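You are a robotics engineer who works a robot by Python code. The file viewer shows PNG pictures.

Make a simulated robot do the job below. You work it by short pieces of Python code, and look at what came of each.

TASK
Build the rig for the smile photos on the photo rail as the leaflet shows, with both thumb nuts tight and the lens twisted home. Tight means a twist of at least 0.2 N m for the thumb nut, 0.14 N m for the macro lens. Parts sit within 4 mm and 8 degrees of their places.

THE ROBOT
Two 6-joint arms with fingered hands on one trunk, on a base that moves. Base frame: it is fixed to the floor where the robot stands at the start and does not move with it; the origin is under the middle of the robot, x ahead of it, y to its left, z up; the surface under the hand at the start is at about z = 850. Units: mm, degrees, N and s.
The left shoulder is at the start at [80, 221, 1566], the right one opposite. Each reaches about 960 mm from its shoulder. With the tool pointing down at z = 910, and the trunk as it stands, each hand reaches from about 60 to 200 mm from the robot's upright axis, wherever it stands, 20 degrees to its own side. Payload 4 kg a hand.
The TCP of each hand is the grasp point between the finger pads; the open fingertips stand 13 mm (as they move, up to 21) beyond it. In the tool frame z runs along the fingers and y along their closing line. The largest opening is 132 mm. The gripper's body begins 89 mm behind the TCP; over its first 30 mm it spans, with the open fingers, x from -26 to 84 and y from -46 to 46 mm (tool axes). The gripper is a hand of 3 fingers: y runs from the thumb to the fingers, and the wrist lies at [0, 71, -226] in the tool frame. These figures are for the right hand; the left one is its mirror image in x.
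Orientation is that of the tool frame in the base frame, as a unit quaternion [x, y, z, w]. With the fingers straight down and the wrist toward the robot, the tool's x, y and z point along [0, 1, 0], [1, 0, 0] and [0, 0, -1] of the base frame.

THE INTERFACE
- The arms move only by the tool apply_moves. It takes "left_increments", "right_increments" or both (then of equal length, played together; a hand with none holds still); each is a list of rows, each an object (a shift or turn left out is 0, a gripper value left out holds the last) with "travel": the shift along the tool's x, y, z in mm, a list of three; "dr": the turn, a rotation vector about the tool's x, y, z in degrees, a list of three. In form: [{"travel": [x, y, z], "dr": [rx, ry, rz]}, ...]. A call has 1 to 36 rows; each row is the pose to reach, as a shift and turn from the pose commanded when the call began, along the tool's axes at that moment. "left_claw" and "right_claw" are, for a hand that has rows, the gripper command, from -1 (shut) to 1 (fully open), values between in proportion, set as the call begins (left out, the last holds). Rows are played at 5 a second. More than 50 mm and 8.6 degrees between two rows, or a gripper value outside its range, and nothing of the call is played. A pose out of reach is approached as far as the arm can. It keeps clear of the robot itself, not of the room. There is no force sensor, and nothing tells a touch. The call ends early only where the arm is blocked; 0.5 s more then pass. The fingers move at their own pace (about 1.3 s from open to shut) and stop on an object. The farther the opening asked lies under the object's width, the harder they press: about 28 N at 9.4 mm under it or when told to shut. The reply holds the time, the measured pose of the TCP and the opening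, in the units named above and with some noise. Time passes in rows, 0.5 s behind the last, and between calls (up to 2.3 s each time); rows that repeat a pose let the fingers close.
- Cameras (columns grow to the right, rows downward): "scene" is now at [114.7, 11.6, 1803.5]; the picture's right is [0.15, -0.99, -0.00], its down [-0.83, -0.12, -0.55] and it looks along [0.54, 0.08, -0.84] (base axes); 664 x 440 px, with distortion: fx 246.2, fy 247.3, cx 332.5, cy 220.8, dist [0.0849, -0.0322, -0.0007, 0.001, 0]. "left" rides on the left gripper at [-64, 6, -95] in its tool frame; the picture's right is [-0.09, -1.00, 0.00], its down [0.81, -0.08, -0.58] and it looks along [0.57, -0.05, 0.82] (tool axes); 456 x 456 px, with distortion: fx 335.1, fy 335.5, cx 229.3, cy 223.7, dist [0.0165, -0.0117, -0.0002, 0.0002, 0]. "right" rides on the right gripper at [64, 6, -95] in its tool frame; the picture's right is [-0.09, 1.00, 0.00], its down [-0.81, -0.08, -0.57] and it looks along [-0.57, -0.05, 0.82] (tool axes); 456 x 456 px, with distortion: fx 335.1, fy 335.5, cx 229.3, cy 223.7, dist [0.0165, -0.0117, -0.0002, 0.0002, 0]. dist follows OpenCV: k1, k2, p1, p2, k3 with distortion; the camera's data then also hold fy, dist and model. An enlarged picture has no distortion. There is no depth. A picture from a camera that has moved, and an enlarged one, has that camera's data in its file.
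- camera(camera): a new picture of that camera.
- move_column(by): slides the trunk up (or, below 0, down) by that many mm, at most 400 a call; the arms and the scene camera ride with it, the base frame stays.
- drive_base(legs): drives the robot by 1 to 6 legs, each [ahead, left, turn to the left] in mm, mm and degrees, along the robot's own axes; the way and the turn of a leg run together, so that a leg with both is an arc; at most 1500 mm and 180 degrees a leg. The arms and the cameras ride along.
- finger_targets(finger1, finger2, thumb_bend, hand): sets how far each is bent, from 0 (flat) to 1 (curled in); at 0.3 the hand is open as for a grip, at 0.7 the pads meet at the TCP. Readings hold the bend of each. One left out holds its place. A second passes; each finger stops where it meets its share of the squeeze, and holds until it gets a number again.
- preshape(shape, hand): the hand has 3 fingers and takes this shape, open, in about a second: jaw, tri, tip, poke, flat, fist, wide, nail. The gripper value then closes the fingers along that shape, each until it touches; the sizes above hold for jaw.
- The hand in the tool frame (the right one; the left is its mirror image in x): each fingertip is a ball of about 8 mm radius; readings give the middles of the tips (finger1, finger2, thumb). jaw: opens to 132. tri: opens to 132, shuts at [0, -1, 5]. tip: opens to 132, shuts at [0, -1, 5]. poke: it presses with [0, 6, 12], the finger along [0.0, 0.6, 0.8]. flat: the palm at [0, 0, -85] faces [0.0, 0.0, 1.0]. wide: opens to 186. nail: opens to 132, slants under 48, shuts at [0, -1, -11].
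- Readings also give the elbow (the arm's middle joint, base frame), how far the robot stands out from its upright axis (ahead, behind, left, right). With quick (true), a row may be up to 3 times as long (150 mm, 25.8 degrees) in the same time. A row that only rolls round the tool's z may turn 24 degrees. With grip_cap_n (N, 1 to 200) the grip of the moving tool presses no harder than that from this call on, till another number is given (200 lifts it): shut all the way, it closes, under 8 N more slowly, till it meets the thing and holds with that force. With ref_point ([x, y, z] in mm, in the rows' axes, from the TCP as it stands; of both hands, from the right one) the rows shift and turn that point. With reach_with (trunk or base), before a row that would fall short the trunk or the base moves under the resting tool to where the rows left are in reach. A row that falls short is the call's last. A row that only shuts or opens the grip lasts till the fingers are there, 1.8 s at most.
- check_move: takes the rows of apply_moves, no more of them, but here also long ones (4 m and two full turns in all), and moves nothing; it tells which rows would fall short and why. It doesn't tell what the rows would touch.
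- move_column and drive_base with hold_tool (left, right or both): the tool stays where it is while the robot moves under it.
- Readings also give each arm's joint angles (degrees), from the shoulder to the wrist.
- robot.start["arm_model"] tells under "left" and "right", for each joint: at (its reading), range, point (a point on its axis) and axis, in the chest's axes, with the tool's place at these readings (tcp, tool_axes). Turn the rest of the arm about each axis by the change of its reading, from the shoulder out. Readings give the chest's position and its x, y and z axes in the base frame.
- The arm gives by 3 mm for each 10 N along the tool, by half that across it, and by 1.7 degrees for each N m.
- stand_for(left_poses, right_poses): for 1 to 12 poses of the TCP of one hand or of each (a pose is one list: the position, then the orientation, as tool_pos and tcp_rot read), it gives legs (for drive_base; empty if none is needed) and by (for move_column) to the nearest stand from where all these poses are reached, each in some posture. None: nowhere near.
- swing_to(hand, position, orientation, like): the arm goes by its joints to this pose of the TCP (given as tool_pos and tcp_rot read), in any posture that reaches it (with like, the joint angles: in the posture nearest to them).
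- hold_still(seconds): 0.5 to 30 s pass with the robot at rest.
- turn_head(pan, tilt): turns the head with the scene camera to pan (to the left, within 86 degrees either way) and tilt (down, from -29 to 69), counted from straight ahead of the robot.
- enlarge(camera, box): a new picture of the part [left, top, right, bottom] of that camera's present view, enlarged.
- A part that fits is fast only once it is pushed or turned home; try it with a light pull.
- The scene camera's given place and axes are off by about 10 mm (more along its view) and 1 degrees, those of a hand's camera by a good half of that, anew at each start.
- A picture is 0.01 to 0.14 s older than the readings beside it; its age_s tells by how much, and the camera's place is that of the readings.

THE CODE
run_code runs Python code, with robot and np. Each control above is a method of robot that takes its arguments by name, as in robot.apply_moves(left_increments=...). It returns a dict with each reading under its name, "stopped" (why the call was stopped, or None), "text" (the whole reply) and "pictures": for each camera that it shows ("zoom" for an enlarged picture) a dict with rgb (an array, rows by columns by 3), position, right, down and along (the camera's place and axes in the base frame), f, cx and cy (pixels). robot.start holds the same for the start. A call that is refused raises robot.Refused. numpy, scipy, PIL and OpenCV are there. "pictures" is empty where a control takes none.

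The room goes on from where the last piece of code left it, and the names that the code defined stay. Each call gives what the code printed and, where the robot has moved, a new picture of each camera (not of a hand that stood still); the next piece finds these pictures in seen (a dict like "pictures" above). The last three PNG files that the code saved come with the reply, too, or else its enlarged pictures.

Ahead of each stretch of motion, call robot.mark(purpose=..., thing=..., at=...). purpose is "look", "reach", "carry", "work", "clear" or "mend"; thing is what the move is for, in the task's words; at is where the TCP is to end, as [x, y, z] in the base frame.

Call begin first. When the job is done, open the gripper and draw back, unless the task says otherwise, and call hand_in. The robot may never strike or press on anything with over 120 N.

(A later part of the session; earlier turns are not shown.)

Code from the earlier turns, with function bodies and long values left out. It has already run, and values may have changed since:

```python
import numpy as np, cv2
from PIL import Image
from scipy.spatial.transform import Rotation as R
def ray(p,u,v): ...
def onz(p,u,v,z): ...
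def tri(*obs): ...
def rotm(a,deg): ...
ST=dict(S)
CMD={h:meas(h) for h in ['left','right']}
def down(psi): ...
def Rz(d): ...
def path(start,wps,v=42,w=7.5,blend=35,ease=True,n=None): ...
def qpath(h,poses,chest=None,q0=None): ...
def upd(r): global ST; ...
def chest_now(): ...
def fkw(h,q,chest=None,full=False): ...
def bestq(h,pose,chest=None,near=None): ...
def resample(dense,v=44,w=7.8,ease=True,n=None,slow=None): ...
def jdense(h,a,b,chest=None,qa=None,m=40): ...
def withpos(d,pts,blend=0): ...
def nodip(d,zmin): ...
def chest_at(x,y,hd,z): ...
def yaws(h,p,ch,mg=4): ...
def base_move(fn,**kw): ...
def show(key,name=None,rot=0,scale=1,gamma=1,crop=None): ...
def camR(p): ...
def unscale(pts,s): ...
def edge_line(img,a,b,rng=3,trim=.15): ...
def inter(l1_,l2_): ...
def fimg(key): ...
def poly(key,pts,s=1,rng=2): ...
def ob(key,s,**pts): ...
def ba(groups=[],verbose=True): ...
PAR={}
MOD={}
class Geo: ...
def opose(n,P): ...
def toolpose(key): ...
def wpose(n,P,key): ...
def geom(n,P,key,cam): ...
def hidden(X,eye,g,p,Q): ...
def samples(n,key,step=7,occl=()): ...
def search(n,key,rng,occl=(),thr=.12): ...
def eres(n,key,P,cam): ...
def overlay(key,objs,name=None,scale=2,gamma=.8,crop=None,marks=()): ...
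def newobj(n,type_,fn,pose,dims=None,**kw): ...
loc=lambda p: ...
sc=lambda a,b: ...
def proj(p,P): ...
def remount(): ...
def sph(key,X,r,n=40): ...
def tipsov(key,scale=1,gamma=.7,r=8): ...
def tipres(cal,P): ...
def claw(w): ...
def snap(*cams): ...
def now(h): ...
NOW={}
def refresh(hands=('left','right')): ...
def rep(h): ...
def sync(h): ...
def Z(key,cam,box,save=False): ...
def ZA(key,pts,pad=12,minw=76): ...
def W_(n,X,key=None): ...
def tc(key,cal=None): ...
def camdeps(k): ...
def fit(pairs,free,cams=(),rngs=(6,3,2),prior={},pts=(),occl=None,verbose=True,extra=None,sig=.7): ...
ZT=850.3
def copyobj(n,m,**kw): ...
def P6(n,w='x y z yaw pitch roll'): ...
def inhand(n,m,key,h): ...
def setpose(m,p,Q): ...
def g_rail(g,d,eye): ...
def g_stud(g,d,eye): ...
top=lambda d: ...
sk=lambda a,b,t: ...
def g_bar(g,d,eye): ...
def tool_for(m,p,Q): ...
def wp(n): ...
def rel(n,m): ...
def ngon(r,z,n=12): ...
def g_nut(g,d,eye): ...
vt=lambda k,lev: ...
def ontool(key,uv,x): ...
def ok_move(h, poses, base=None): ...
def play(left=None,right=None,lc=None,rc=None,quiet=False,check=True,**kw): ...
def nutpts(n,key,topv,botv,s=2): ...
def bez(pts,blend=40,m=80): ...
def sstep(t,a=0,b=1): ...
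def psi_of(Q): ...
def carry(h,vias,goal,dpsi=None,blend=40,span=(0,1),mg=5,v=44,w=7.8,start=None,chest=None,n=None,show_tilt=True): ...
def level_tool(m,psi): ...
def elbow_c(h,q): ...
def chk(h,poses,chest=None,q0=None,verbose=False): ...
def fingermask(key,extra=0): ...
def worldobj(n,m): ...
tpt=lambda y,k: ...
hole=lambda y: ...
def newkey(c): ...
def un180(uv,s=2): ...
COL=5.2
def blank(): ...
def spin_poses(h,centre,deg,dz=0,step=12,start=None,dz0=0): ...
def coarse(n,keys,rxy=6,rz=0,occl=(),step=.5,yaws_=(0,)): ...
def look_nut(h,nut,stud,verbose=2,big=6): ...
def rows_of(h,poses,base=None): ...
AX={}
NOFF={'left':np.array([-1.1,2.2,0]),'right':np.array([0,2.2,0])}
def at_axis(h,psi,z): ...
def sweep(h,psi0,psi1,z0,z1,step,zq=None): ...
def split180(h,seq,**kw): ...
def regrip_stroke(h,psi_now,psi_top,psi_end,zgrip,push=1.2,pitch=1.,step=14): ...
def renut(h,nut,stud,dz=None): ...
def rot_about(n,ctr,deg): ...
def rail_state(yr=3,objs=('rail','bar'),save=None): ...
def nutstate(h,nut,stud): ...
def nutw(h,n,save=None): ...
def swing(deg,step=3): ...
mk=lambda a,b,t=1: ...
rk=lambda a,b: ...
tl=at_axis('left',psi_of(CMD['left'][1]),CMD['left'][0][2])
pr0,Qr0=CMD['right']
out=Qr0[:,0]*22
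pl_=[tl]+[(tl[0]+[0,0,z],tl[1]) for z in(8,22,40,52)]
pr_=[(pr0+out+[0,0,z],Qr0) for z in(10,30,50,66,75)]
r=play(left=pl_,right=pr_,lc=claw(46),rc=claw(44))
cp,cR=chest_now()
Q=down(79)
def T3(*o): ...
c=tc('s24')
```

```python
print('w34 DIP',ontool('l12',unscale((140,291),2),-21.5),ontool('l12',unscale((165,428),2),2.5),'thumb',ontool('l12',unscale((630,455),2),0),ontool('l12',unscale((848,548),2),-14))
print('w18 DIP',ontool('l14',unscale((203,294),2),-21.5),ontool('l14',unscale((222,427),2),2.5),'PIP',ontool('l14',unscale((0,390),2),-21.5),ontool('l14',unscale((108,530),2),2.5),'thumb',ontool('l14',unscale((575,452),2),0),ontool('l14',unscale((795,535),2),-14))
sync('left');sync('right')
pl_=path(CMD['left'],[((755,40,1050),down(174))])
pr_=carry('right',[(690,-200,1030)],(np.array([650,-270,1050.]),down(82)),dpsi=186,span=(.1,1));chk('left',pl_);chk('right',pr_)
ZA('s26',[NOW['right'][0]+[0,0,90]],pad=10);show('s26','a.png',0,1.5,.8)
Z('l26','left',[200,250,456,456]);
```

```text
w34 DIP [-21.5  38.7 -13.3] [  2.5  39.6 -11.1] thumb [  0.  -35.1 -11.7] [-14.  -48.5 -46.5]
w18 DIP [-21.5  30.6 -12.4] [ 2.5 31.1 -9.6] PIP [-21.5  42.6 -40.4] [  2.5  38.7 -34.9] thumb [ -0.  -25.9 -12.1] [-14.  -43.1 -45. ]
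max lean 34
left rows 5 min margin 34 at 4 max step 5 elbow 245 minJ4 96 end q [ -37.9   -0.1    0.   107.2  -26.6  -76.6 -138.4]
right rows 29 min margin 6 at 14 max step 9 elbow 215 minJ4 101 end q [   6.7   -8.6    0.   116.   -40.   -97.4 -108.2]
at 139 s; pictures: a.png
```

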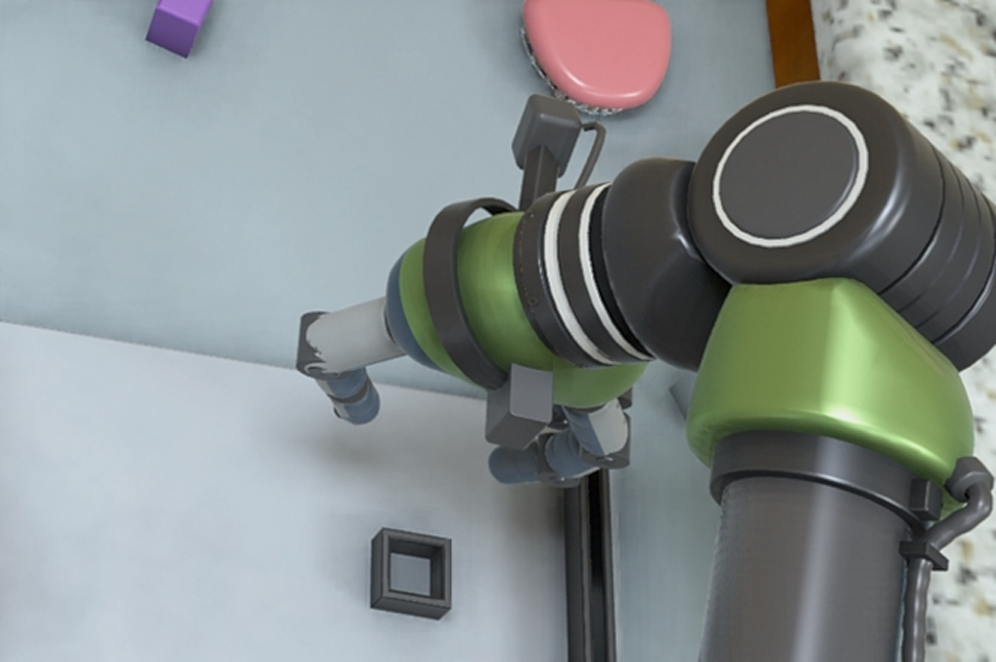

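```python
tp,T=NOW['right'];c=tc('s26')
for uv in[(520,405),(515,440),(545,135)]:
    o,d=ray(c,*unscale(uv,1.5));o=T.T@(o-tp);d=T.T@d
    print(uv,[(o+d*(y-o[1])/d[1]).round() for y in(-10,0,10,20)])
def hand_caps(h,w):
    ty=w/2+8.3;m=1 if h=='right' else -1;C=[]
    for x in(12,-12):
        ch=[((x,ty,5),8),((x,.85*ty+17.5,-12),11),((x,min(.6*ty+31,70),-40),12),((x,35,-85),13)];C+=[(a,b,max(ra,rb)-1 if i==0 else max(ra,rb),'f%d'%i) for i,((a,ra),(b,rb)) in enumerate(zip(ch,ch[1:]))];C.append((ch[0][0],ch[0][0],8,'tip'))
    ch=[((0,-ty,4),9),((0,-(.9*ty+12),-12),10.5),((0,-min(.55*ty+34.5,70),-46),14),((0,-30,-95),16)];C+=[(a,b,(ra+rb)/2+.5,'t%d'%i) for i,((a,ra),(b,rb)) in enumerate(zip(ch,ch[1:]))];C.append((ch[2][0],ch[2][0],14,'tk'))
    C+=[((0,-18,-115),(0,18,-115),28,'palm'),((0,10,-145),(0,71,-226),38,'motor'),((0,71,-226),(0,71,-226),62,'wrist'),((m*70,7,-104),(m*74,7,-110),16,'cam'),((m*72,7,-108),(m*30,0,-135),8,'brk'),((-m*38,10,-120),(-m*38,10,-130),14,'box')]
    return [(np.array(a,float),np.array(b,float),r,n) for a,b,r,n in C]
OBS={}
def obox(n,c,size,yaw=0): OBS[n]=('b',np.array(c,float),np.array(size,float)/2,Rz(yaw))
def obz(n,xy,sx,sy,z0,z1,yaw=0): obox(n,[xy[0],xy[1],(z0+z1)/2],[sx,sy,z1-z0],yaw)
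def ocyl(n,a,b,r): OBS[n]=('c',np.array(a,float),np.array(b,float),r)
def sdist(o,X):
    if o[0]=='b':
        q=np.abs((X-o[1])@o[3])-o[2];return np.linalg.norm(np.maximum(q,0),axis=1)+np.minimum(q.max(1),0)
    a,b,r=o[1:];L=np.linalg.norm(b-a);u=(b-a)/L;t=(X-a)@u;q=np.stack([np.linalg.norm(X-a-t[:,None]*u,axis=1)-r,np.abs(t-L/2)-L/2],1)
    return np.linalg.norm(np.maximum(q,0),axis=1)+np.minimum(q.max(1),0)
def hand_pts(h,w):
    X=[];Rr=[];N=[]
    for a,b,r,n in hand_caps(h,w):
        m=max(1,int(np.linalg.norm(b-a)/5)+1)
        for t in np.linspace(0,1,m): X.append(a+t*(b-a));Rr.append(r);N.append(n)
    return np.array(X),np.array(Rr),N
def clear(h,poses,w,skip=(),arm=True,chest=None,top=4,pr=True,extra=None):
    X,Rr,N=hand_pts(h,w);best={}
    if extra is not None: X=np.vstack([X,extra]);Rr=np.r_[Rr,np.zeros(len(extra))];N=N+['load']*len(extra)
    qs=qpath(h,poses,chest) if arm else [None]*len(poses)
    for i,((p,Q),q) in enumerate(zip(poses,qs)):
        Y=p+X@Q.T;RR=Rr;NN=N
        if q is not None:
            pts=fkw(h,q,chest,True)[2];t=np.linspace(0,1,12)[:,None];Y=np.vstack([Y,pts[3]+t*(pts[5]-pts[3])]);RR=np.r_[Rr,np.linspace(62,45,12)];NN=N+['forearm']*12
        for n,o in OBS.items():
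            if any(n.startswith(s) for s in skip): continue
            d=sdist(o,Y)-RR;j=d.argmin()
            if n not in best or d[j]<best[n][0]: best[n]=(round(float(d[j]),1),NN[j],i)
    out=sorted(best.items(),key=lambda kv:kv[1][0])[:top]
    if pr: print('clear',h,out)
    return out[0][1][0]
obz('table',(880,120),620,1015,820,850.3,-11)
ocyl('lens',(1008,36.5,850),(1008,36.5,950),34)
obz('backdrop',(1072,-72),4,140,850,1019,-11.3);obz('bstand',(1073,-72),24,164,850,876,-11.3)
obz('orange',(1038,-131),21,51,850,885,-9.6);obz('riser',(994,-54),70,50,850,907,-6)
obz('purR',(922,-122),32,20,850,885,-30);obz('body',(815,338),115,50,850,966,-40);obz('flashN',(678,360),52,58,850,919,16)
obz('postC',(722,-328),19,19,850,918,20);obz('green',(815,-350),34,32,850,880,-8);obz('ujaw',(895,-322),70,66,850,880,-8);obz('cstand',(992,-310),22,215,850,877,-9.5);obz('cards',(996,-280),4,120,850,921,-9)
obz('postA',(774,535),19,19,850,918,0);obz('postB',(797,603),19,19,850,918,30);obz('tray',(722,595),62,56,850,878,0);obz('ljaw',(855,540),95,66,850,897,0);obz('flashF',(975,545),52,58,850,919,-15);obz('purL',(965,328),20,32,850,885,-10)
obox('leaflet',[1062,325,1010],[4,420,335],-10);OBS['leaflet']=('b',OBS['leaflet'][1],OBS['leaflet'][2],Rz(-10)@rotm([0,1,0],15))
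obz('wallB',(1215,30),40,3000,0,2500,-11);obz('wallL',(900,690),3000,40,0,2500,-11);obz('counter',(700,-900),700,1000,0,925,-11)
clear('left',pl_,46);clear('right',pr_,44)
robot.mark(purpose='reach',thing='riser',at=[994,-54,900])
r=play(left=resample([CMD['left']]+pl_,n=12),right=pr_,lc=claw(90))
r=base_move(robot.drive_base,legs=[[170,0,0]])
Z('l27','left',[0,0,456,456]);Z('r27','right',[0,0,456,456])
```

```text
(520, 405) [array([ -52.,  -10., -154.]), array([ -37.,    0., -116.]), array([-22.,  10., -79.]), array([ -7.,  20., -42.])]
(515, 440) [array([ -63.,  -10., -149.]), array([ -48.,    0., -112.]), array([-34.,  10., -74.]), array([-20.,  20., -37.])]
(545, 135) [array([  39.,  -10., -171.]), array([  59.,    0., -135.]), array([ 78.,  10., -99.]), array([ 98.,  20., -62.])]
clear left [('table', (91.2, 'f0', 0)), ('lens', (168.4, 't2', 0)), ('body', (183.3, 'cam', 0)), ('riser', (190.8, 't1', 0))]
clear right [('table', (103.7, 'f0', 0)), ('postC', (104.2, 'f1', 0)), ('counter', (134.1, 't0', 28)), ('green', (169.4, 'f0', 0))]
left pos [ 755.    40.6 1048.4] err [-0.   0.6 -1.6] rot err [0.1, 0.08, 0.15] w 89.6 t 145.7
right pos [ 649.6 -273.8 1049.5] err [-0.4 -3.8 -0.5] rot err [0.37, 0.18, 0.01] w 43.9 t 145.7
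[490.6, 93.1, -10.6] [488.8, 93.0, 1585.3] t 148.2
left [921.9, 10.1, 1049.2] [-0.671, 0.742, 0.0, 0.001]
right [816.6, -302.5, 1049.5] [0.069, 0.998, 0.003, 0.0]
at 148 s; pictures: scene, right, left, 435_zoom.png, 436_zoom.png
```

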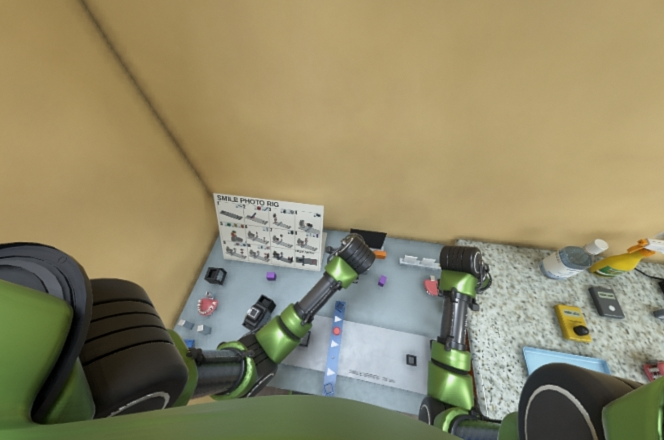

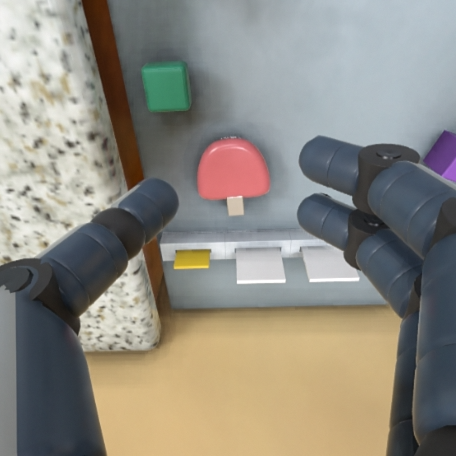

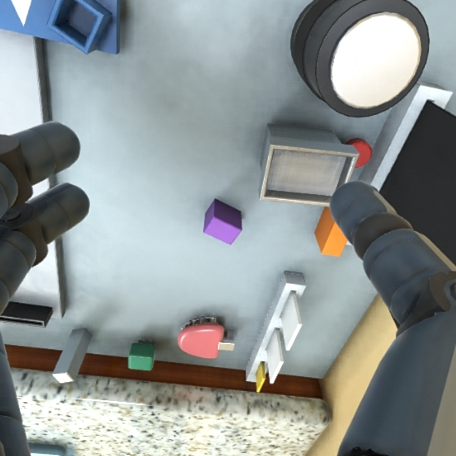

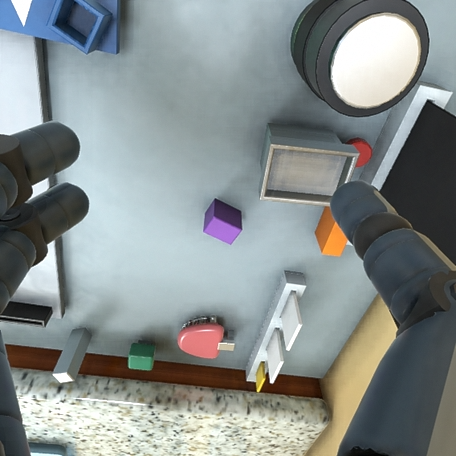

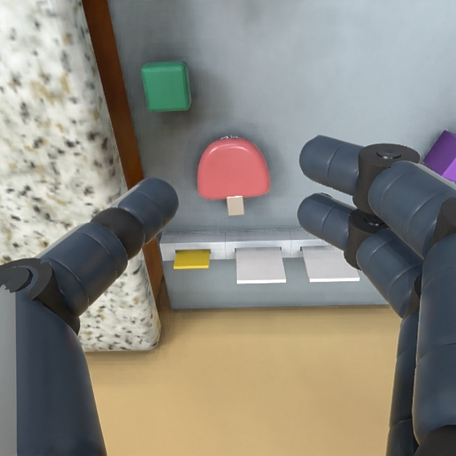

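```python
Z('l27r','left',[245,95,405,265]);Z('l27l','left',[280,0,456,135]);Z('l27p','left',[185,185,261,261]);Z('l27j','left',[115,290,315,400]);Z('l27g','left',[40,305,170,395])
Z('r27g','right',[125,45,215,135]);Z('r27j','right',[185,125,285,225]);Z('r27c','right',[155,215,370,300])
Z('s27','scene',[335,222,445,300]);Z('s27L','scene',[170,255,300,350])
show('l27r','a.png',0,2,.8);show('l27l','b.png',0,2,.6);show('s27','c.png',0,1.5,.8)
```

```text
at 148 s; pictures: a.png, b.png, c.png
```

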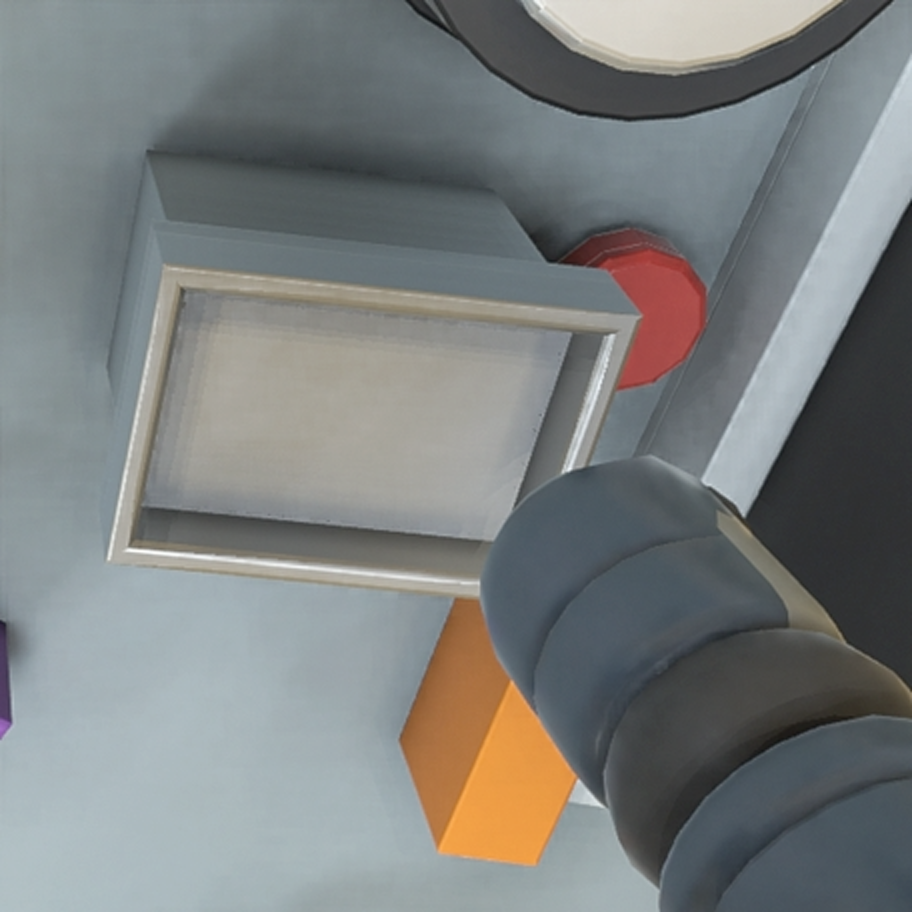

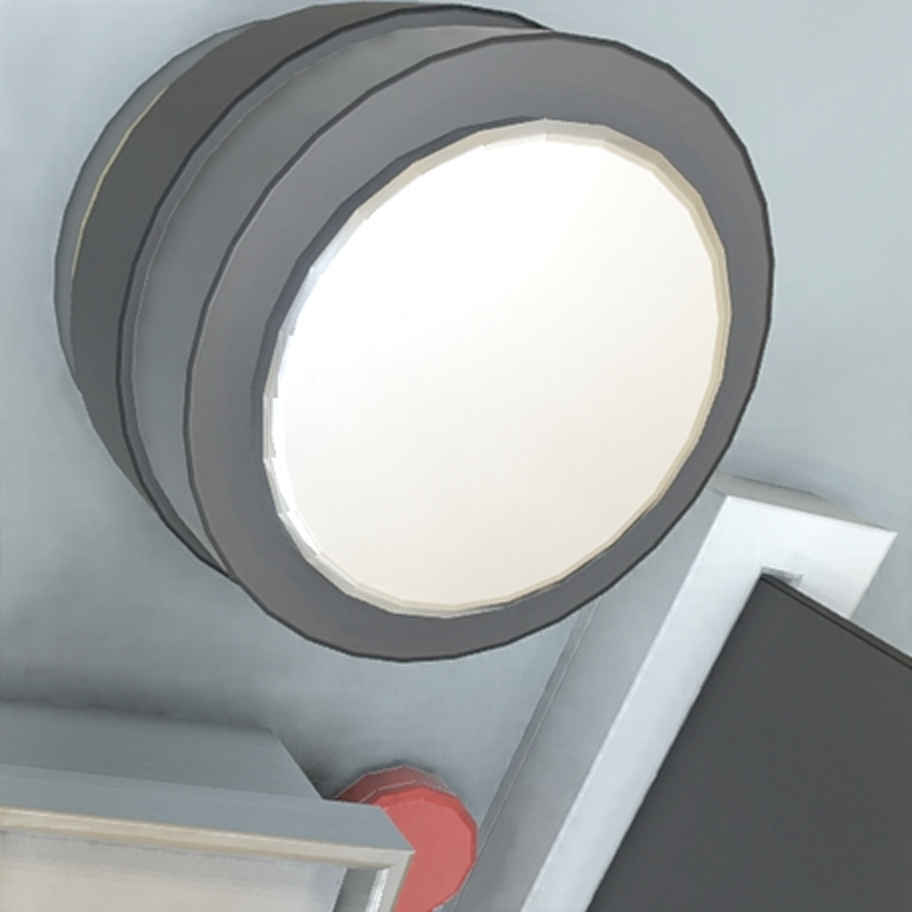

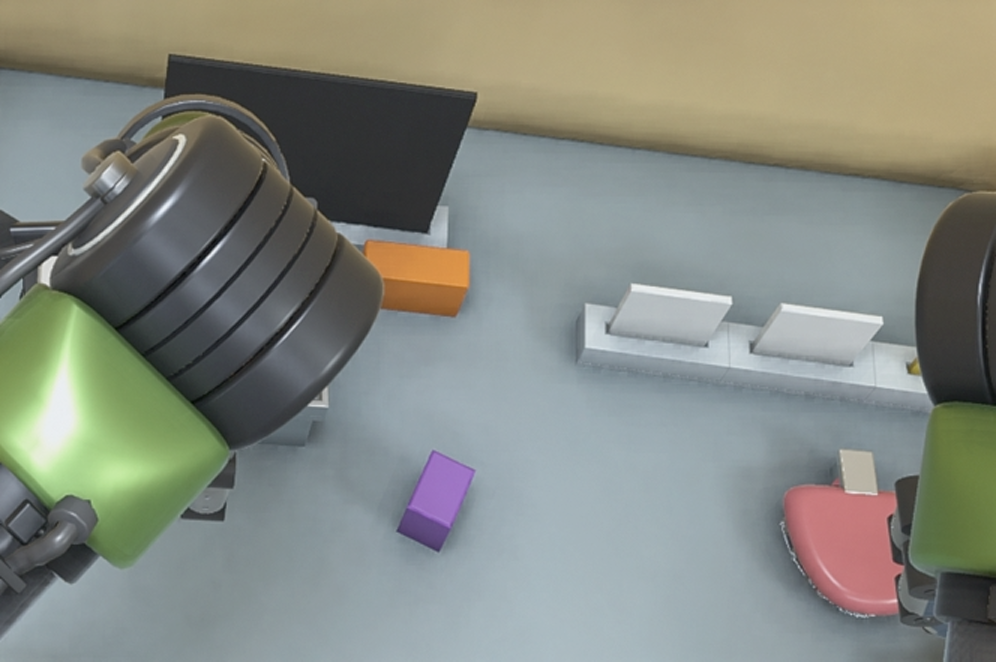

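```python
def multifit(n,views,dims,pts=(),zsig=1.0,rngs=(4,2.5,1.5),cz=True,free='x y yaw',occl=(),crs=4,prior={}):
    """one copy of the part per view, shared sizes"""
    pairs=[];fr=[];pr=dict(prior);P_=[]
    for k in views:
        m=n+'@'+k;copyobj(n,m);pairs.append((m,k));fr+=P6(m,free+' z');pr[m+'.z']=(PAR[n+'.z'],zsig)
        pk=[(m,k,X,uv) for kk,X,uv in pts if kk==k];P_+=pk
        if not pk and crs: coarse(m,[k],crs,0,occl=list(occl))
    t=MOD[n]['type'];dn=[t+':'+d for d in dims.split()]
    if P_:
        ms=sorted(set(p[0] for p in P_));f2=[q for m in ms for q in P6(m,free)]
        fit([],f2+dn,pts=P_,prior={**{d:3. for d in dn},**{m+'.yaw':10. for m in ms}},verbose=False)
    fit(pairs,fr+dn,prior=pr,rngs=rngs,occl=list(occl),verbose=False)
    print(n,{d:round(PAR[d],2) for d in dn})
    for m,k in pairs:
        e=eres(m,k,PAR,tc(k));print('   ',k,np.round([PAR[q] for q in P6(m,'x y z yaw')],1).tolist(),len(e),'%.2f'%np.median(np.abs(e)) if len(e) else '')
    for q in 'x y z yaw'.split(): PAR[n+'.'+q]=PAR[pairs[0][0]+'.'+q]
def g_riser(g,d,eye):
    g.box(0,0,d('L'),d('W'),0,d('H1'),top=False);g.frame(0,0,d('RL'),d('RW'),3.5,d('H1'),d('H'),bot=True);g.solid(0,0,d('RL'),d('RW'),d('H1'),d('H1')+2)
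def cor(L,W,Zs,a,b,cx=0,cy=0):
    f=lambda d,v:d(v) if isinstance(v,str) else v
    return lambda d:np.array([f(d,cx)+a*f(d,L)/2,f(d,cy)+b*f(d,W)/2,f(d,Zs)])
newobj('riser','riser',g_riser,[994,-54,ZT,-6],dict(L=60,W=40,H1=45,RL=68,RW=48,H=57))
U=unscale
pts=[('l27r',cor('L','W',0,-1,1),U((148,151),2)),('l27r',cor('L','W',0,1,1),U((494,190),2)),('l27r',cor('RL','RW','H',-1,1),U((165,265),2)),('l27r',cor('RL','RW','H',1,1),U((640,317),2)),('l27r',cor('RL','RW','H',-1,-1),U((108,560),2)),('l27r',cor('RL','RW','H1',-1,1),U((157,222),2)),
 ('s24',cor('RL','RW','H',1,1),U((382,314),1.6)),('s24',cor('RL','RW','H',1,-1),U((558,322),1.6)),('s24',cor('RL','RW','H',-1,-1),U((563,535),1.6)),('s24',cor('RL','RW','H',-1,1),U((376,527),1.6)),('s24',cor('L','W',0,-1,1),U((376,628),1.6)),('s24',cor('L','W',0,-1,-1),U((523,635),1.6))]
fingermask('l27r')
multifit('riser',['l27r','s24','s1R','s2R'],'L W H1 RL RW H',pts)
def g_box(g,d,eye): g.box(0,0,d('L'),d('W'),0,d('H'))
newobj('orange','orangeL',g_box,[1038,-131,ZT,-9.6],dict(L=20,W=51,H=35))
pts=[('s24',cor('L','W',0,-1,1),U((609,407),1.6)),('s24',cor('L','W',0,-1,-1),U((787,425),1.6)),('s24',cor('L','W','H',1,1),U((628,284),1.6)),('s24',cor('L','W','H',1,-1),U((809,300),1.6)),('s24',cor('L','W','H',-1,1),U((622,344),1.6)),
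('l27r',cor('L','W',0,-1,-1),U((400,741),2)),('l27r',cor('L','W','H',-1,-1),U((439,852),2)),('l27r',cor('L','W','H',1,-1),U((538,864),2))]
multifit('orange',['l27r','s24','s27'],'L W H',pts,occl=['riser'])
newobj('purR','purple',g_box,[922,-122,ZT,-30],dict(L=32,W=20,H=35))
Image.fromarray(np.hstack([overlay('l27r',['riser','orange@l27r'],None,1.5),show('l27p',None,0,1.5)])).save('a.png')
```

```text
riser {'riser:L': np.float64(60.07), 'riser:W': np.float64(40.33), 'riser:H1': np.float64(43.57), 'riser:RL': np.float64(68.21), 'riser:RW': np.float64(47.84), 'riser:H': np.float64(61.34)}
    l27r [991.9, -53.3, 850.6, -6.5] 184 0.10
    s24 [990.7, -52.6, 850.7, -6.5] 142 0.28
    s1R [991.0, -52.4, 850.2, -6.5] 52 0.16
    s2R [991.0, -52.4, 849.9, -6.5] 59 0.17
orange {'orangeL:L': np.float64(20.16), 'orangeL:W': np.float64(51.54), 'orangeL:H': np.float64(35.41)}
    l27r [1039.5, -130.9, 850.3, -9.6] 47 0.16
    s24 [1038.2, -131.0, 850.4, -9.8] 79 0.15
    s27 [1038.3, -130.2, 850.2, -9.8] 34 0.11
at 148 s; pictures: a.png
```

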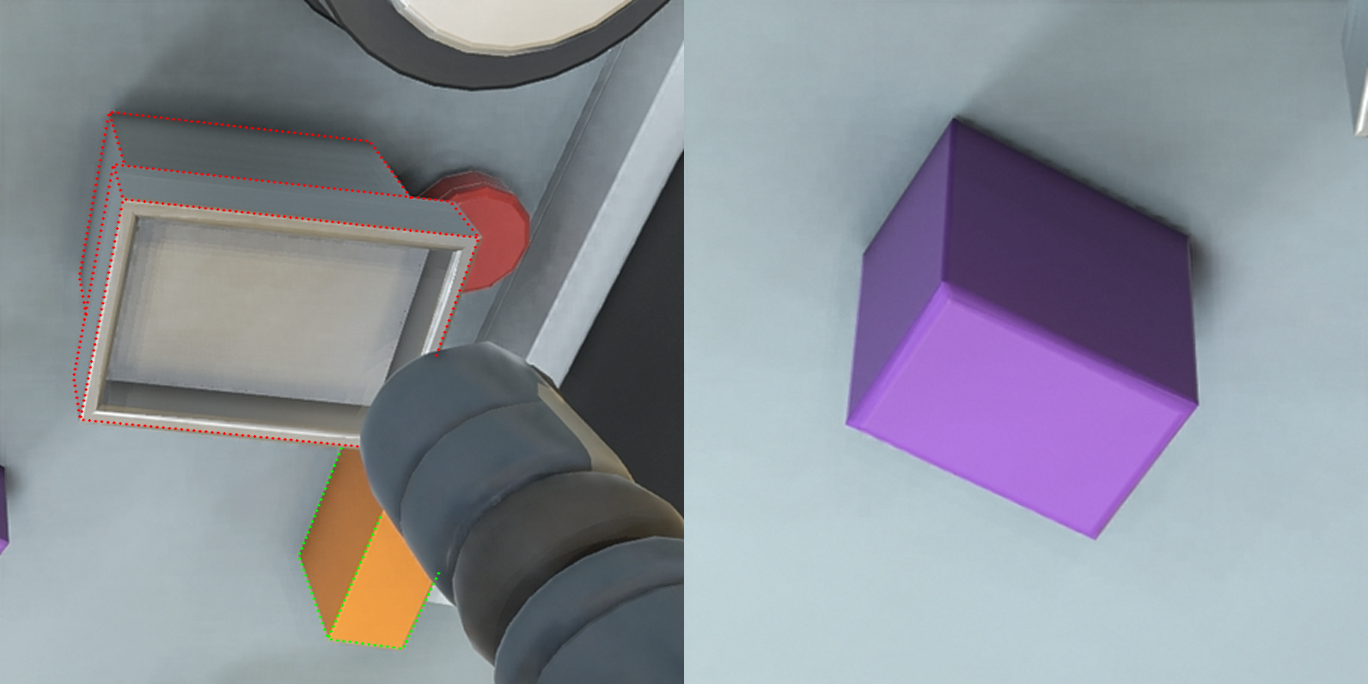

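```python
o=lambda x,y:U((x-684,y),1.5)
pts=[('l27p',cor('L','W',0,-1,1),o(955,118)),('l27p',cor('L','W',0,1,1),o(1188,237)),('l27p',cor('L','W','H',-1,1),o(945,282)),('l27p',cor('L','W','H',1,1),o(1198,404)),('l27p',cor('L','W','H',1,-1),o(1096,540)),('l27p',cor('L','W','H',-1,-1),o(846,424))]
multifit('purR',['l27p','s27','s2R'],'L W H',pts)
def g_lens(g,d,eye):
    g.cylz(0,0,d('r1'),0,d('z1'),eye,top=False,n=24);g.cylz(0,0,d('r2'),d('z1'),d('z2'),eye,n=24);g.cylz(0,0,d('r1'),d('z2'),d('z3'),eye,bot=False,n=24);g.cylz(0,0,d('rm'),d('z3'),d('H'),eye,bot=False,n=24)
newobj('lens','lens',g_lens,[1009,36,ZT,0],dict(r1=31,r2=33,z1=25,z2=62,z3=94,rm=23,H=100))
c=tc('l27l')
def circ_at(c,uvs,z):
    X=np.array([onz(c,*U(uv,2),z)[:2] for uv in uvs]);A=np.c_[2*X,np.ones(len(X))];s=np.linalg.lstsq(A,(X**2).sum(1),rcond=None)[0];return s[:2].round(1),round(np.sqrt(s[2]+s[0]**2+s[1]**2),1)
for z in(946,950,954): print('disc',z,circ_at(c,[(545,120),(728,320),(440,615),(266,400),(340,230),(680,465)],z))
for z in(938,942,946): print('barrel',z,circ_at(c,[(560,32),(773,280),(400,660),(186,400),(300,140),(670,535)],z))
for z in(900,906,912,918): print('ring',z,circ_at(c,[(118,370),(160,200),(250,90),(400,14),(150,490)],z))
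print('front',circ_at(c,[(55,290),(80,170),(160,65),(70,370)],ZT))
c=tc('l27l');print('stand',onz(c,*U((721,475),2),ZT),[onz(c,*U(uv,2),876) for uv in[(724,492),(895,533),(523,912),(763,573),(595,912)]])
c=tc('l27r');print([onz(c,*U(uv,2),ZT) for uv in[(632,455),(815,62)]],[onz(c,*U(uv,2),876) for uv in[(703,482),(912,62),(748,515),(912,200)]])
PAR['nutR.x'],PAR['nutR.y'],PAR['nutR.z']=1044,-55,ZT+COL
print(coarse('nutR',['l27r'],8,0,occl=['riser'],yaws_=np.arange(0,30,5)));fit([('nutR','l27r')],P6('nutR','x y yaw'),occl=['riser'],rngs=(3,2));overlay('l27r',['nutR'],'a.png',1.5)
```

```text
purR {'purple:L': np.float64(31.94), 'purple:W': np.float64(21.89), 'purple:H': np.float64(33.95)}
    l27p [923.7, -126.2, 850.4, -30.6] 165 0.16
    s27 [922.7, -124.6, 850.3, -30.6] 34 0.12
    s2R [922.9, -125.1, 850.3, -30.6] 26 0.14
disc 946 (array([1011.,   35.]), np.float64(24.2))
disc 950 (array([1009.4,   35.7]), np.float64(23.8))
disc 954 (array([1007.8,   36.4]), np.float64(23.3))
barrel 938 (array([1011.8,   34.7]), np.float64(31.9))
barrel 942 (array([1010.3,   35.4]), np.float64(31.3))
barrel 946 (array([1008.7,   36.1]), np.float64(30.7))
ring 900 (array([1013.4,   33.9]), np.float64(33.8))
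ring 906 (array([1011.4,   34.8]), np.float64(32.9))
ring 912 (array([1009.4,   35.7]), np.float64(32.1))
ring 918 (array([1007.3,   36.5]), np.float64(31.3))
front (array([1010.2,   35.7]), np.float64(31.4))
stand [1090.2    5.1  850.3] [array([1077.6,    8.3,  876. ]), array([1105.5,    2.4,  876. ]), array([1065.4,  -60.1,  876. ]), array([1087.4,   -3.5,  876. ]), array([1077.8,  -60.1,  876. ])]
[array([1059.3,  -87.9,  850.3]), array([1073.4,  -15.7,  850.3])] [array([1061.6,  -79.6,  876. ]), array([1075.6,   -8.3,  876. ]), array([1071.1,  -86.1,  876. ]), array([1082.2,  -29.6,  876. ])]
(np.float64(0.8728021199706886), array([3., 0., 0.]), np.int64(15))
nutR.x=1046.91(0.07)  nutR.y=-54.81(0.07)  nutR.yaw=30.41(1.57)
nutR/l27r n44 m0.38
at 148 s; pictures: a.png
```

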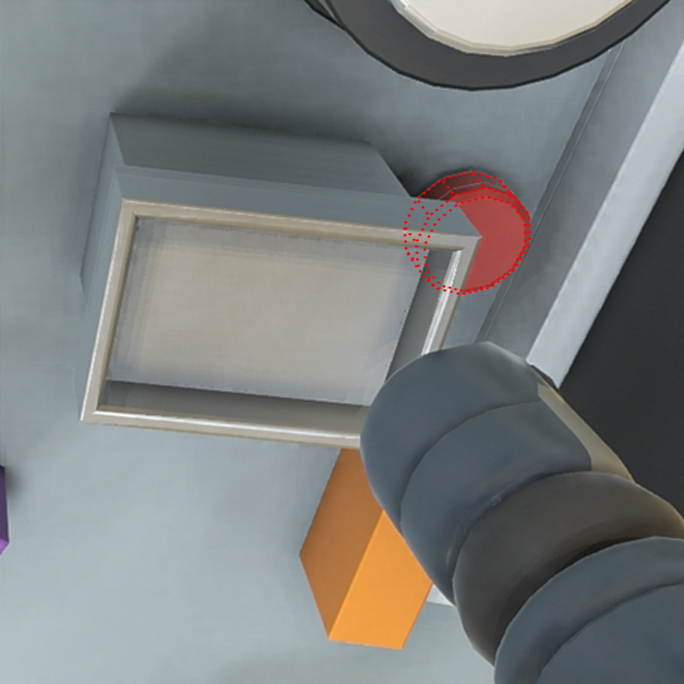

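```python
ocyl('lens',(1009.4,35.7,850),(1009.4,35.7,944),32.2);ocyl('lensm',(1009.4,35.7,940),(1009.4,35.7,950),24)
e=np.array([np.cos(np.radians(-11.2)),np.sin(np.radians(-11.2))]);f=np.array([-e[1],e[0]])
cb=np.array([1077.6,8.3])+14*e-82*f;obz('bstand',cb,28,164,850,877,-11.2);obz('backdrop',cb,4,140,850,1020,-11.2)
obz('orange',(1039.3,-131),20.2,51.5,850,886,-9.7);obz('riser',(991.9,-53.3),68,48,850,912,-6.5);obz('purR',(923.7,-126),32,22,850,884.5,-30.6)
n_=np.array([1046.9,-54.8,ZT]);res=[]
for psi in range(40,125,5):
  for ty in(0,4,8,12):
    for tx in(-6,0,6):
      for off in(0,2,4):
        Q=down(psi)@rotm([0,1,0],-ty)@rotm([1,0,0],tx)
        p=n_+[0,0,11.3]-Q@np.array([-off,1.5,4.7])
        res.append((clear('right',[(p,Q)],31,skip=('riser','table'),arm=False,pr=False),psi,ty,tx,off))
res.sort(reverse=True);print(res[:12])
_,psi,ty,tx,off=res[0];Q=down(psi)@rotm([0,1,0],-ty)@rotm([1,0,0],tx);p=n_+[0,0,11.3]-Q@np.array([-off,1.5,4.7]);print(Q[:,2]);clear('right',[(p,Q)],31,skip=('riser',),arm=False,top=7)
for z in(1585,1530,1490):
    ch=(np.array([ST['chest position'][0],ST['chest position'][1],z]),chest_now()[1]);print(z,bestq('right',(p,Q),ch),bestq('left',(np.array([992,-53,905.]),down(173.5)),ch))
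for w in(80,):
    clear('left',[(np.array([991.9,-53.3,z]),down(173.5)) for z in(1000,950,920,906)],w,skip=('riser',),arm=False,top=6)
```

```text
[(1.2, 100, 12, 6, 4), (1.1, 95, 8, 6, 2), (0.8, 90, 8, 6, 2), (0.7, 95, 12, 6, 0), (0.7, 95, 8, 6, 4), (0.6, 95, 12, 6, 2), (0.3, 95, 12, 6, 4), (0.2, 100, 8, 6, 4), (0.2, 85, 8, 6, 4), (0.1, 90, 12, 6, 0), (0.1, 90, 8, 6, 4), (-0.1, 90, 8, 6, 0)]
[ 0.2 -0.1 -1. ]
clear right [('table', (-4.6, 'f0', 0)), ('bstand', (1.2, 't1', 0)), ('orange', (1.3, 't1', 0)), ('lens', (2.3, 'f2', 0)), ('backdrop', (12.8, 't1', 0)), ('lensm', (16.5, 'f2', 0)), ('leaflet', (43.2, 'wrist', 0))]
1585 [-30.3  26.4   0.   36.3 -51.1 -70.8 -53.8] [ -36.3   15.8    0.    62.6  -32.7  -50.5 -124.7]
1530 [-30.3  19.9   0.   57.  -48.3 -80.  -64.9] [ -36.3   13.6    0.    75.   -29.   -59.3 -131.1]
1490 [-30.3  17.8   0.   67.  -47.5 -85.3 -70.8] [ -36.3   13.2    0.    82.4  -27.3  -65.4 -134.7]
clear left [('backdrop', (7.7, 't2', 1)), ('bstand', (24.4, 't0', 3)), ('orange', (38.1, 't0', 3)), ('table', (40.7, 'f0', 3)), ('lensm', (44.0, 'cam', 3)), ('purR', (48.0, 'f0', 3))]
at 148 s; pictures: none, as the robot has not moved
```

```python
def hand_pts(h,w):
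    ty=w/2+8.3;m=1 if h=='right' else -1;chains=[]
    for x in(12,-12): chains.append(('f',[((x,ty,5),8.2),((x,ty+5,-2),8.5),((x,.85*ty+17.5,-12),11),((x,min(.6*ty+31,70),-40),12),((x,35,-85),13)]))
    chains.append(('t',[((0,-ty,4),9),((0,-(.9*ty+12),-12),10.5),((0,-min(.55*ty+34.5,70),-46),14),((0,-30,-95),16)]))
    chains+=[('palm',[((0,-18,-115),28),((0,18,-115),28)]),('motor',[((0,10,-145),34),((0,71,-226),45)]),('wrist',[((0,71,-226),62),((0,71,-227),62)]),('cam',[((m*70,7,-104),15),((m*74,7,-110),15),((m*30,0,-135),8)]),('box',[((-m*36,3,-112),13),((-m*36,3,-122),13)])]
    X=[];Rr=[];N=[]
    for n,ch in chains:
        for i,((a,ra),(b,rb)) in enumerate(zip(ch,ch[1:])):
            a=np.array(a,float);b=np.array(b,float)
            for t in np.linspace(0,1,max(2,int(np.linalg.norm(b-a)/4)+1)): X.append(a+t*(b-a));Rr.append(ra+t*(rb-ra));N.append(n+str(i))
    return np.array(X),np.array(Rr),N
sync('left');sync('right')
g=W_('riser',[-1.5,0,0]);Qg=down(PAR['riser.yaw']+180)
pl_=path(CMD['left'],[(g+[-5,3,150],Qg),(g+[0,0,100],Qg)],v=35,blend=25);chk('left',pl_);clear('left',pl_,82,skip=('riser',))
r=play(left=pl_,lc=claw(82))
k='l28';Z(k,'left',[0,0,456,456]);fingermask(k);coarse('riser',[k],4,2);fit([('riser',k)],P6('riser','x y z yaw'),rngs=(3,2,1.5));overlay(k,['riser'],'a.png',1.5)
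```

```text
left rows 6 min margin 34 at 0 max step 8 elbow 246 minJ4 73 end q [ -36.5   13.7    0.    73.3  -29.6  -58.  -130. ]
clear left [('backdrop', (10.2, 't1', 5)), ('lens', (57.2, 'f0', 5)), ('bstand', (64.8, 't0', 5)), ('lensm', (65.4, 'f0', 5))]
left pos [990.8 -54.5 949.2] err [ 0.3 -1.4 -1.3] rot err [-0.06, 0.11, 0.03] w 81.4 t 149.9
riser.x=991.34(0.07)  riser.y=-54.09(0.08)  riser.z=850.53(0.24)  riser.yaw=-6.51(0.12)
riser/l28 n116 m0.27
at 150 s; pictures: scene, left, a.png
```

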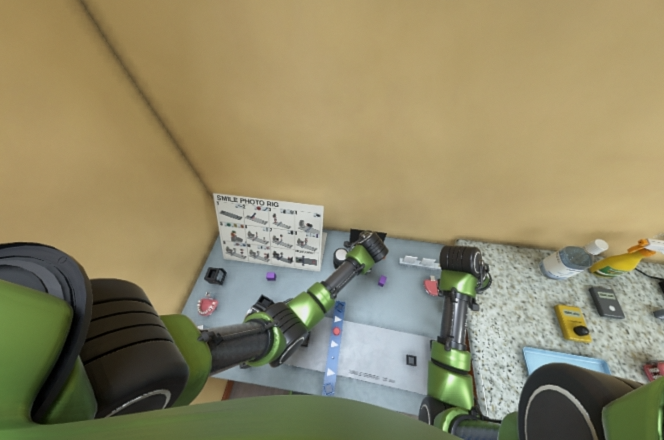

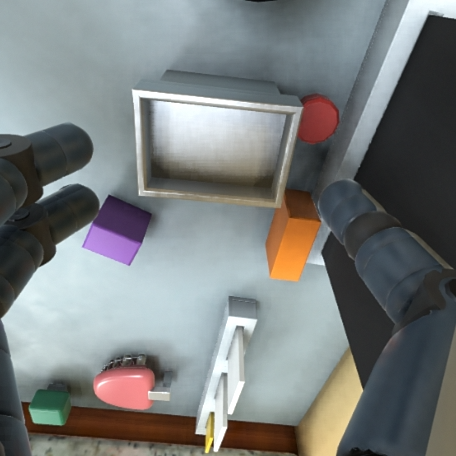

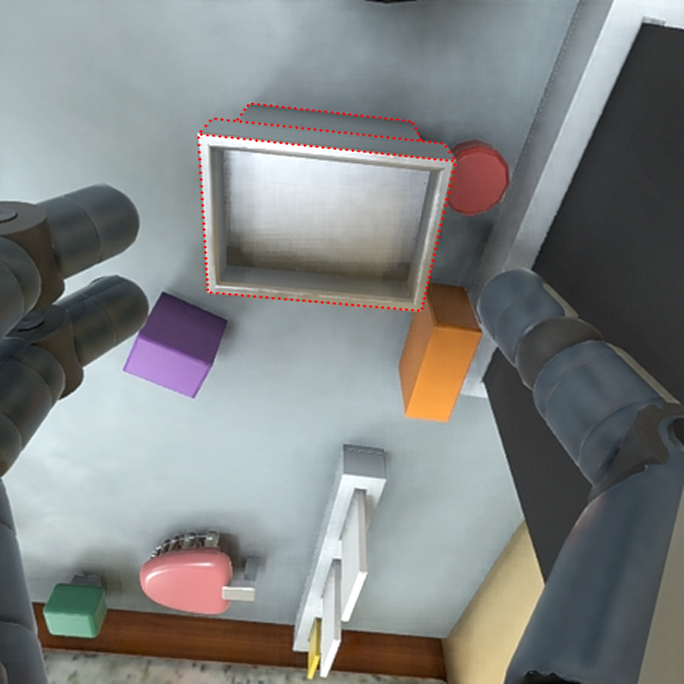

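```python
Z('l28j','left',[80,335,190,425]);Z('l28g','left',[15,365,95,445]);Z('l28n','left',[255,75,375,195])
sync('left')
g=W_('riser',[0,0,0]);Qg=down(PAR['riser.yaw']+180)
pl_=path(CMD['left'],[(g+[0,0,57.5],Qg)],v=22)
r=play(left=pl_,quiet=True)
r=play(left=[CMD['left']],lc=claw(55));print(r['left_fingertips'])
k='l29';Z(k,'left',[0,0,456,456]);coarse('riser',[k],3,2);fit([('riser',k)],P6('riser'),rngs=(3,2,1.5));overlay(k,['riser'],'a.png',1.5)
inhand('riser','riserH',k,'left');print(np.round([PAR[q] for q in P6('riserH')],2))
```

```text
left pos [991.6 -55.2 907.3] err [ 0.3 -1.1 -0.7] rot err [0.04, 0.09, 0.08] w 62.3 t 152.5
[[-11.5, 41.7, 5.6], [12.1, 41.1, 5.5], [0.0, -39.4, 2.9]]
riser.x=991.04(0.23)  riser.y=-53.99(0.08)  riser.z=851.50(0.10)  riser.yaw=-6.54(0.12)  riser.pitch=-0.78(0.26)  riser.roll=-0.10(0.07)
riser/l29 n151 m0.16
[ -1.1   0.6  55.8 -89.9   0.9 179.9]
at 152 s; pictures: scene, left, a.png
```

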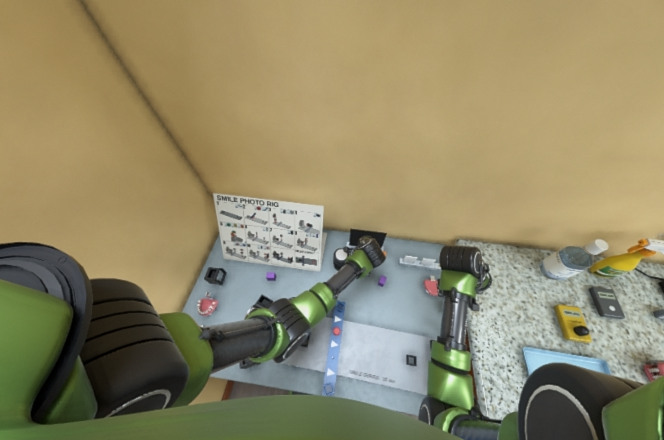

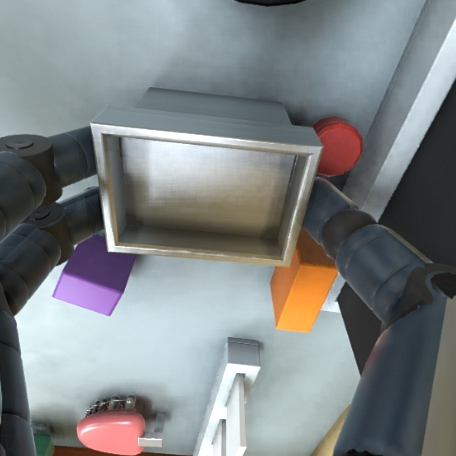

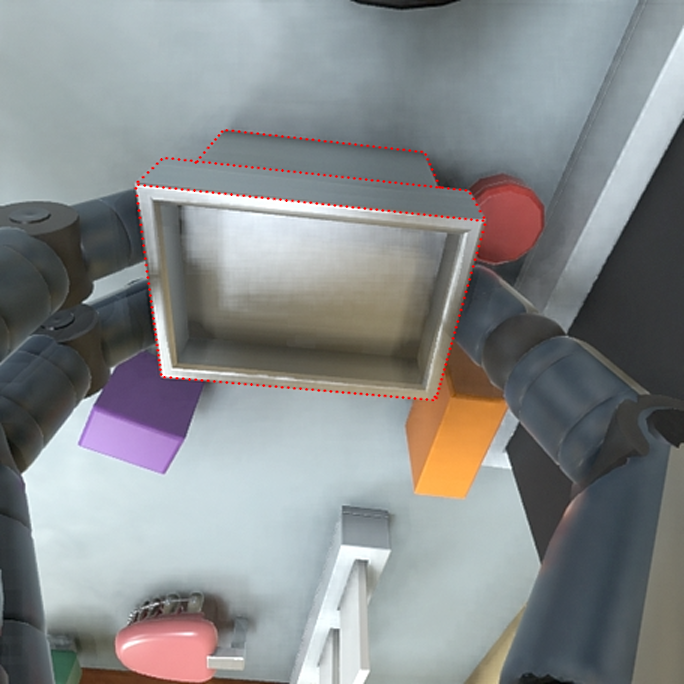

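```python
Z('l29j','left',[65,385,175,456])
del OBS['riser'];res=[]
for psi in range(70,111,5):
  for ty in(4,8,11):
    for tx in(0,3,6):
      for off in(0,2,3.5):
        Q=down(psi)@rotm([0,1,0],-ty)@rotm([1,0,0],tx)
        p=n_+[0,0,11.8]-Q@np.array([-off,1.,4.7])
        res.append((clear('right',[(p+[0,0,z],Q) for z in(0,10,25,40)],28,skip=('table',),arm=False,pr=False),psi,ty,tx,off))
res.sort(reverse=True);print(res[:8])
_,psi,ty,tx,off=res[0];Qn=down(psi)@rotm([0,1,0],-ty)@rotm([1,0,0],tx);pn=n_+[0,0,11.8]-Qn@np.array([-off,1.,4.7]);clear('right',[(pn,Qn)],28,arm=False,top=6)
def boxpts(sx,sy,z0,z1): return np.array([[a*sx/2,b*sy/2,z] for a in(-1,0,1) for b in(-1,0,1) for z in(z0,(z0+z1)/2,z1)])
def load(m,pts): p,Q=opose(m,PAR);return p+pts@Q.T
pl_=carry('left',[CMD['left'][0]+[-12,0,95],(900,60,1060)],(np.array([880,400,1080.]),down(-102.5)),dpsi=84,span=(.2,1),blend=45)
chk('left',pl_);clear('left',pl_[1:],62,extra=load('riserH',boxpts(68,48,0,61)))
pr_=carry('right',[(930,-120,1010),pn+[-25,0,85]],(pn+[0,0,42],Qn),blend=30,v=30);pr_=[CMD['right']]*5+pr_
chk('right',pr_);clear('right',pr_,28)
n=min(len(pl_),len(pr_));print([round(np.linalg.norm(a[0]-b[0])) for a,b in zip(pl_,pr_)])
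```

```text
[(3.2, 100, 11, 6, 3.5), (2.8, 95, 8, 3, 3.5), (2.8, 90, 8, 3, 3.5), (2.7, 95, 11, 3, 2), (2.7, 90, 11, 3, 2), (2.5, 100, 8, 6, 3.5), (2.5, 95, 11, 6, 0), (2.5, 95, 8, 6, 2)]
clear right [('table', (-1.8, 'f0', 0)), ('bstand', (3.2, 't0', 0)), ('lens', (3.6, 'f2', 0)), ('orange', (4.4, 't1', 0)), ('backdrop', (12.9, 'box0', 0)), ('lensm', (16.0, 'f3', 0))]
left rows 15 min margin 18 at 12 max step 11 elbow 206 minJ4 69 end q [  18.   -16.4    0.   127.9  -37.5  -94.3 -118.6]
clear left [('lens', (21.4, 'load', 1)), ('backdrop', (23.1, 't1', 0)), ('lensm', (23.5, 'load', 2)), ('orange', (43.8, 'load', 0))]
right rows 20 min margin 14 at 11 max step 9 elbow 239 minJ4 53 end q [-30.3  21.5   0.   52.6 -48.4 -78.7 -63.5]
clear right [('lens', (3.6, 'f2', 19)), ('lensm', (11.3, 'f2', 18)), ('backdrop', (13.2, 'box0', 19)), ('bstand', (23.2, 'f0', 19))]
[327, 311, 310, 325, 347, 362, 373, 389, 406, 425, 444, 464, 486, 503, 509]
at 152 s; pictures: 467_zoom.png
```

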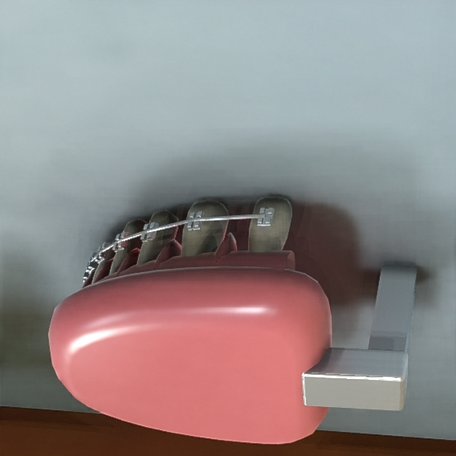

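```python
Qn=down(95)@rotm([0,1,0],-8)@rotm([1,0,0],3);pn=n_+[0,0,12.2]-Qn@np.array([-3.5,1.,4.7])
pr_=carry('right',[(930,-130,1020)],(pn+[-6,-5,80],Qn),blend=40,v=32);pr_=[CMD['right']]*4+pr_
chk('right',pr_);clear('right',pr_,28)
robot.mark(purpose='reach',thing='thumb nut',at=[float(x) for x in pn])
r=play(left=pl_,right=pr_,rc=claw(29));print(r['right_fingertips'],r['left_fingertips'])
k='r30';Z(k,'right',[0,0,456,456]);fingermask(k);ZA('r30n',[n_],pad=50)
print(coarse('nutR',['r30n'],4,0,yaws_=np.arange(-15,15,5),step=.3));fit([('nutR','r30n')],P6('nutR','x y yaw'),rngs=(3,2))
Image.fromarray(np.hstack([overlay(k,['nutR','orange'],None,1.5),overlay('r30n',['nutR'],None,1.5)])).save('a.png')
```

```text
right rows 17 min margin 12 at 9 max step 8 elbow 239 minJ4 62 end q [-28.6  20.4   0.   62.2 -43.6 -87.7 -69.9]
clear right [('backdrop', (18.6, 't1', 16)), ('lens', (20.6, 'f1', 16)), ('lensm', (26.1, 'f2', 16)), ('leaflet', (50.8, 'wrist0', 16))]
right hand would fall short: row 12, 13, 14, 15, 16, 17 (row 12: the arm would meet the other arm; short by 31.0 mm and 1.0 degrees; the last pose is in reach with the trunk moved by -150.0 mm; with reach_with the robot looks for a place from which the rows are in reach)
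Traceback (most recent call last):
  File "code102", line 6, in <module>
    r=play(left=pl_,right=pr_,rc=claw(29));print(r['right_fingertips'],r['left_fingertips'])
  File "code50", line 18, in play
    if not ok_move(h,seq[h]): raise RuntimeError('not in reach: '+h)
                              ^^^^^^^^^^^^^^^^^^^^^^^^^^^^^^^^^^^^^^
RuntimeError: not in reach: right
at 152 s; pictures: scene
```

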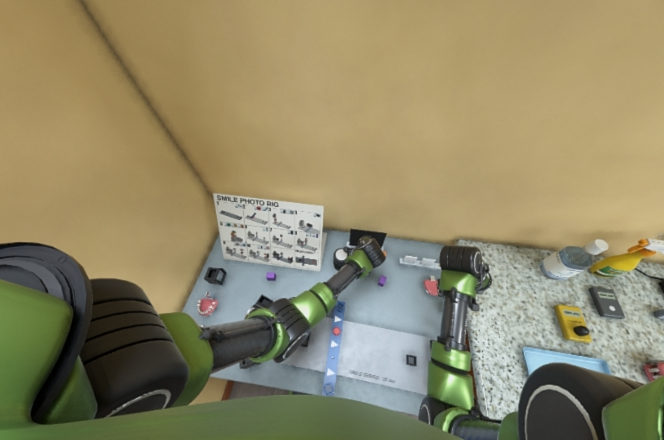

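```python
def ok_both(seq):
    n=len(next(iter(seq.values())));idx=np.unique(np.linspace(0,n-1,min(36,n)).round().astype(int))
    t=robot.check_move(**{h+'_increments':rows_of(h,[seq[h][i] for i in idx]) for h in seq})['text']
    if 'every row is in reach' not in t or 'fall short' in t: print([l for l in t.split('\n') if 'short' in l]);return False
    return True
def play(left=None,right=None,lc=None,rc=None,quiet=False,check=True,**kw):
    n=max(len(left or []),len(right or []))
    seq={h:list(x)+[x[-1]]*(n-len(x)) for h,x in (('left',left),('right',right)) if x}
    if check and not ok_both(seq): raise RuntimeError('not in reach')
    i=0;nch=int(np.ceil(n/36));sz=int(np.ceil(n/nch))
    while i<n:
        a=dict(kw)
        for h in seq: a[h+'_increments']=rows_of(h,seq[h][i:i+sz])
        if i==0:
            if lc is not None:a['left_claw']=float(lc)
            if rc is not None:a['right_claw']=float(rc)
        r=upd(robot.apply_moves(**a))
        for h in seq: CMD[h]=seq[h][min(i+sz,n)-1]
        i+=sz
        if r.get('stopped') or 'out of reach' in r['text'] or 'blocked' in r['text']:
            print([l for l in r['text'].split('\n') if 'reach' in l or 'block' in l or 'stop' in l])
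            for h in seq: rep(h)
            raise RuntimeError('move ended early')
    if not quiet:
        for h in seq: rep(h)
    refresh()
    return r
r=play(left=pl_,right=pr_,rc=claw(29));print(r['right_fingertips'],r['left_fingertips'])
k='r30';Z(k,'right',[0,0,456,456]);fingermask(k);ZA('r30n',[n_],pad=50)
print(coarse('nutR',['r30n'],4,0,yaws_=np.arange(-15,15,5),step=.3));fit([('nutR','r30n')],P6('nutR','x y yaw'),rngs=(3,2))
Image.fromarray(np.hstack([overlay(k,['nutR','orange'],None,1.5),overlay('r30n',['nutR'],None,1.5)])).save('a.png')
```

```text
left pos [ 881.5  402.8 1080.5] err [1.5 2.8 0.5] rot err [-0.16, 0.06, -0.26] w 62.3 t 157.3
right pos [1038.5  -62.   947.6] err [ 1.7 -1.1  0.9] rot err [0.04, 0.07, 0.13] w 28.8 t 157.3
[[12.3, 21.9, 5.5], [-11.7, 21.3, 4.8], [0.0, -23.7, 4.1]] [[-12.5, 40.2, 5.3], [12.1, 41.1, 5.5], [0.0, -39.4, 2.9]]
(np.float64(0.8520241289164704), array([-1.9, -0.7,  0. ]), np.int64(0))
nutR.x=1045.00(0.01)  nutR.y=-55.55(0.01)  nutR.yaw=30.05(0.23)
nutR/r30n n237 m0.59
at 157 s; pictures: scene, right, left, a.png
```

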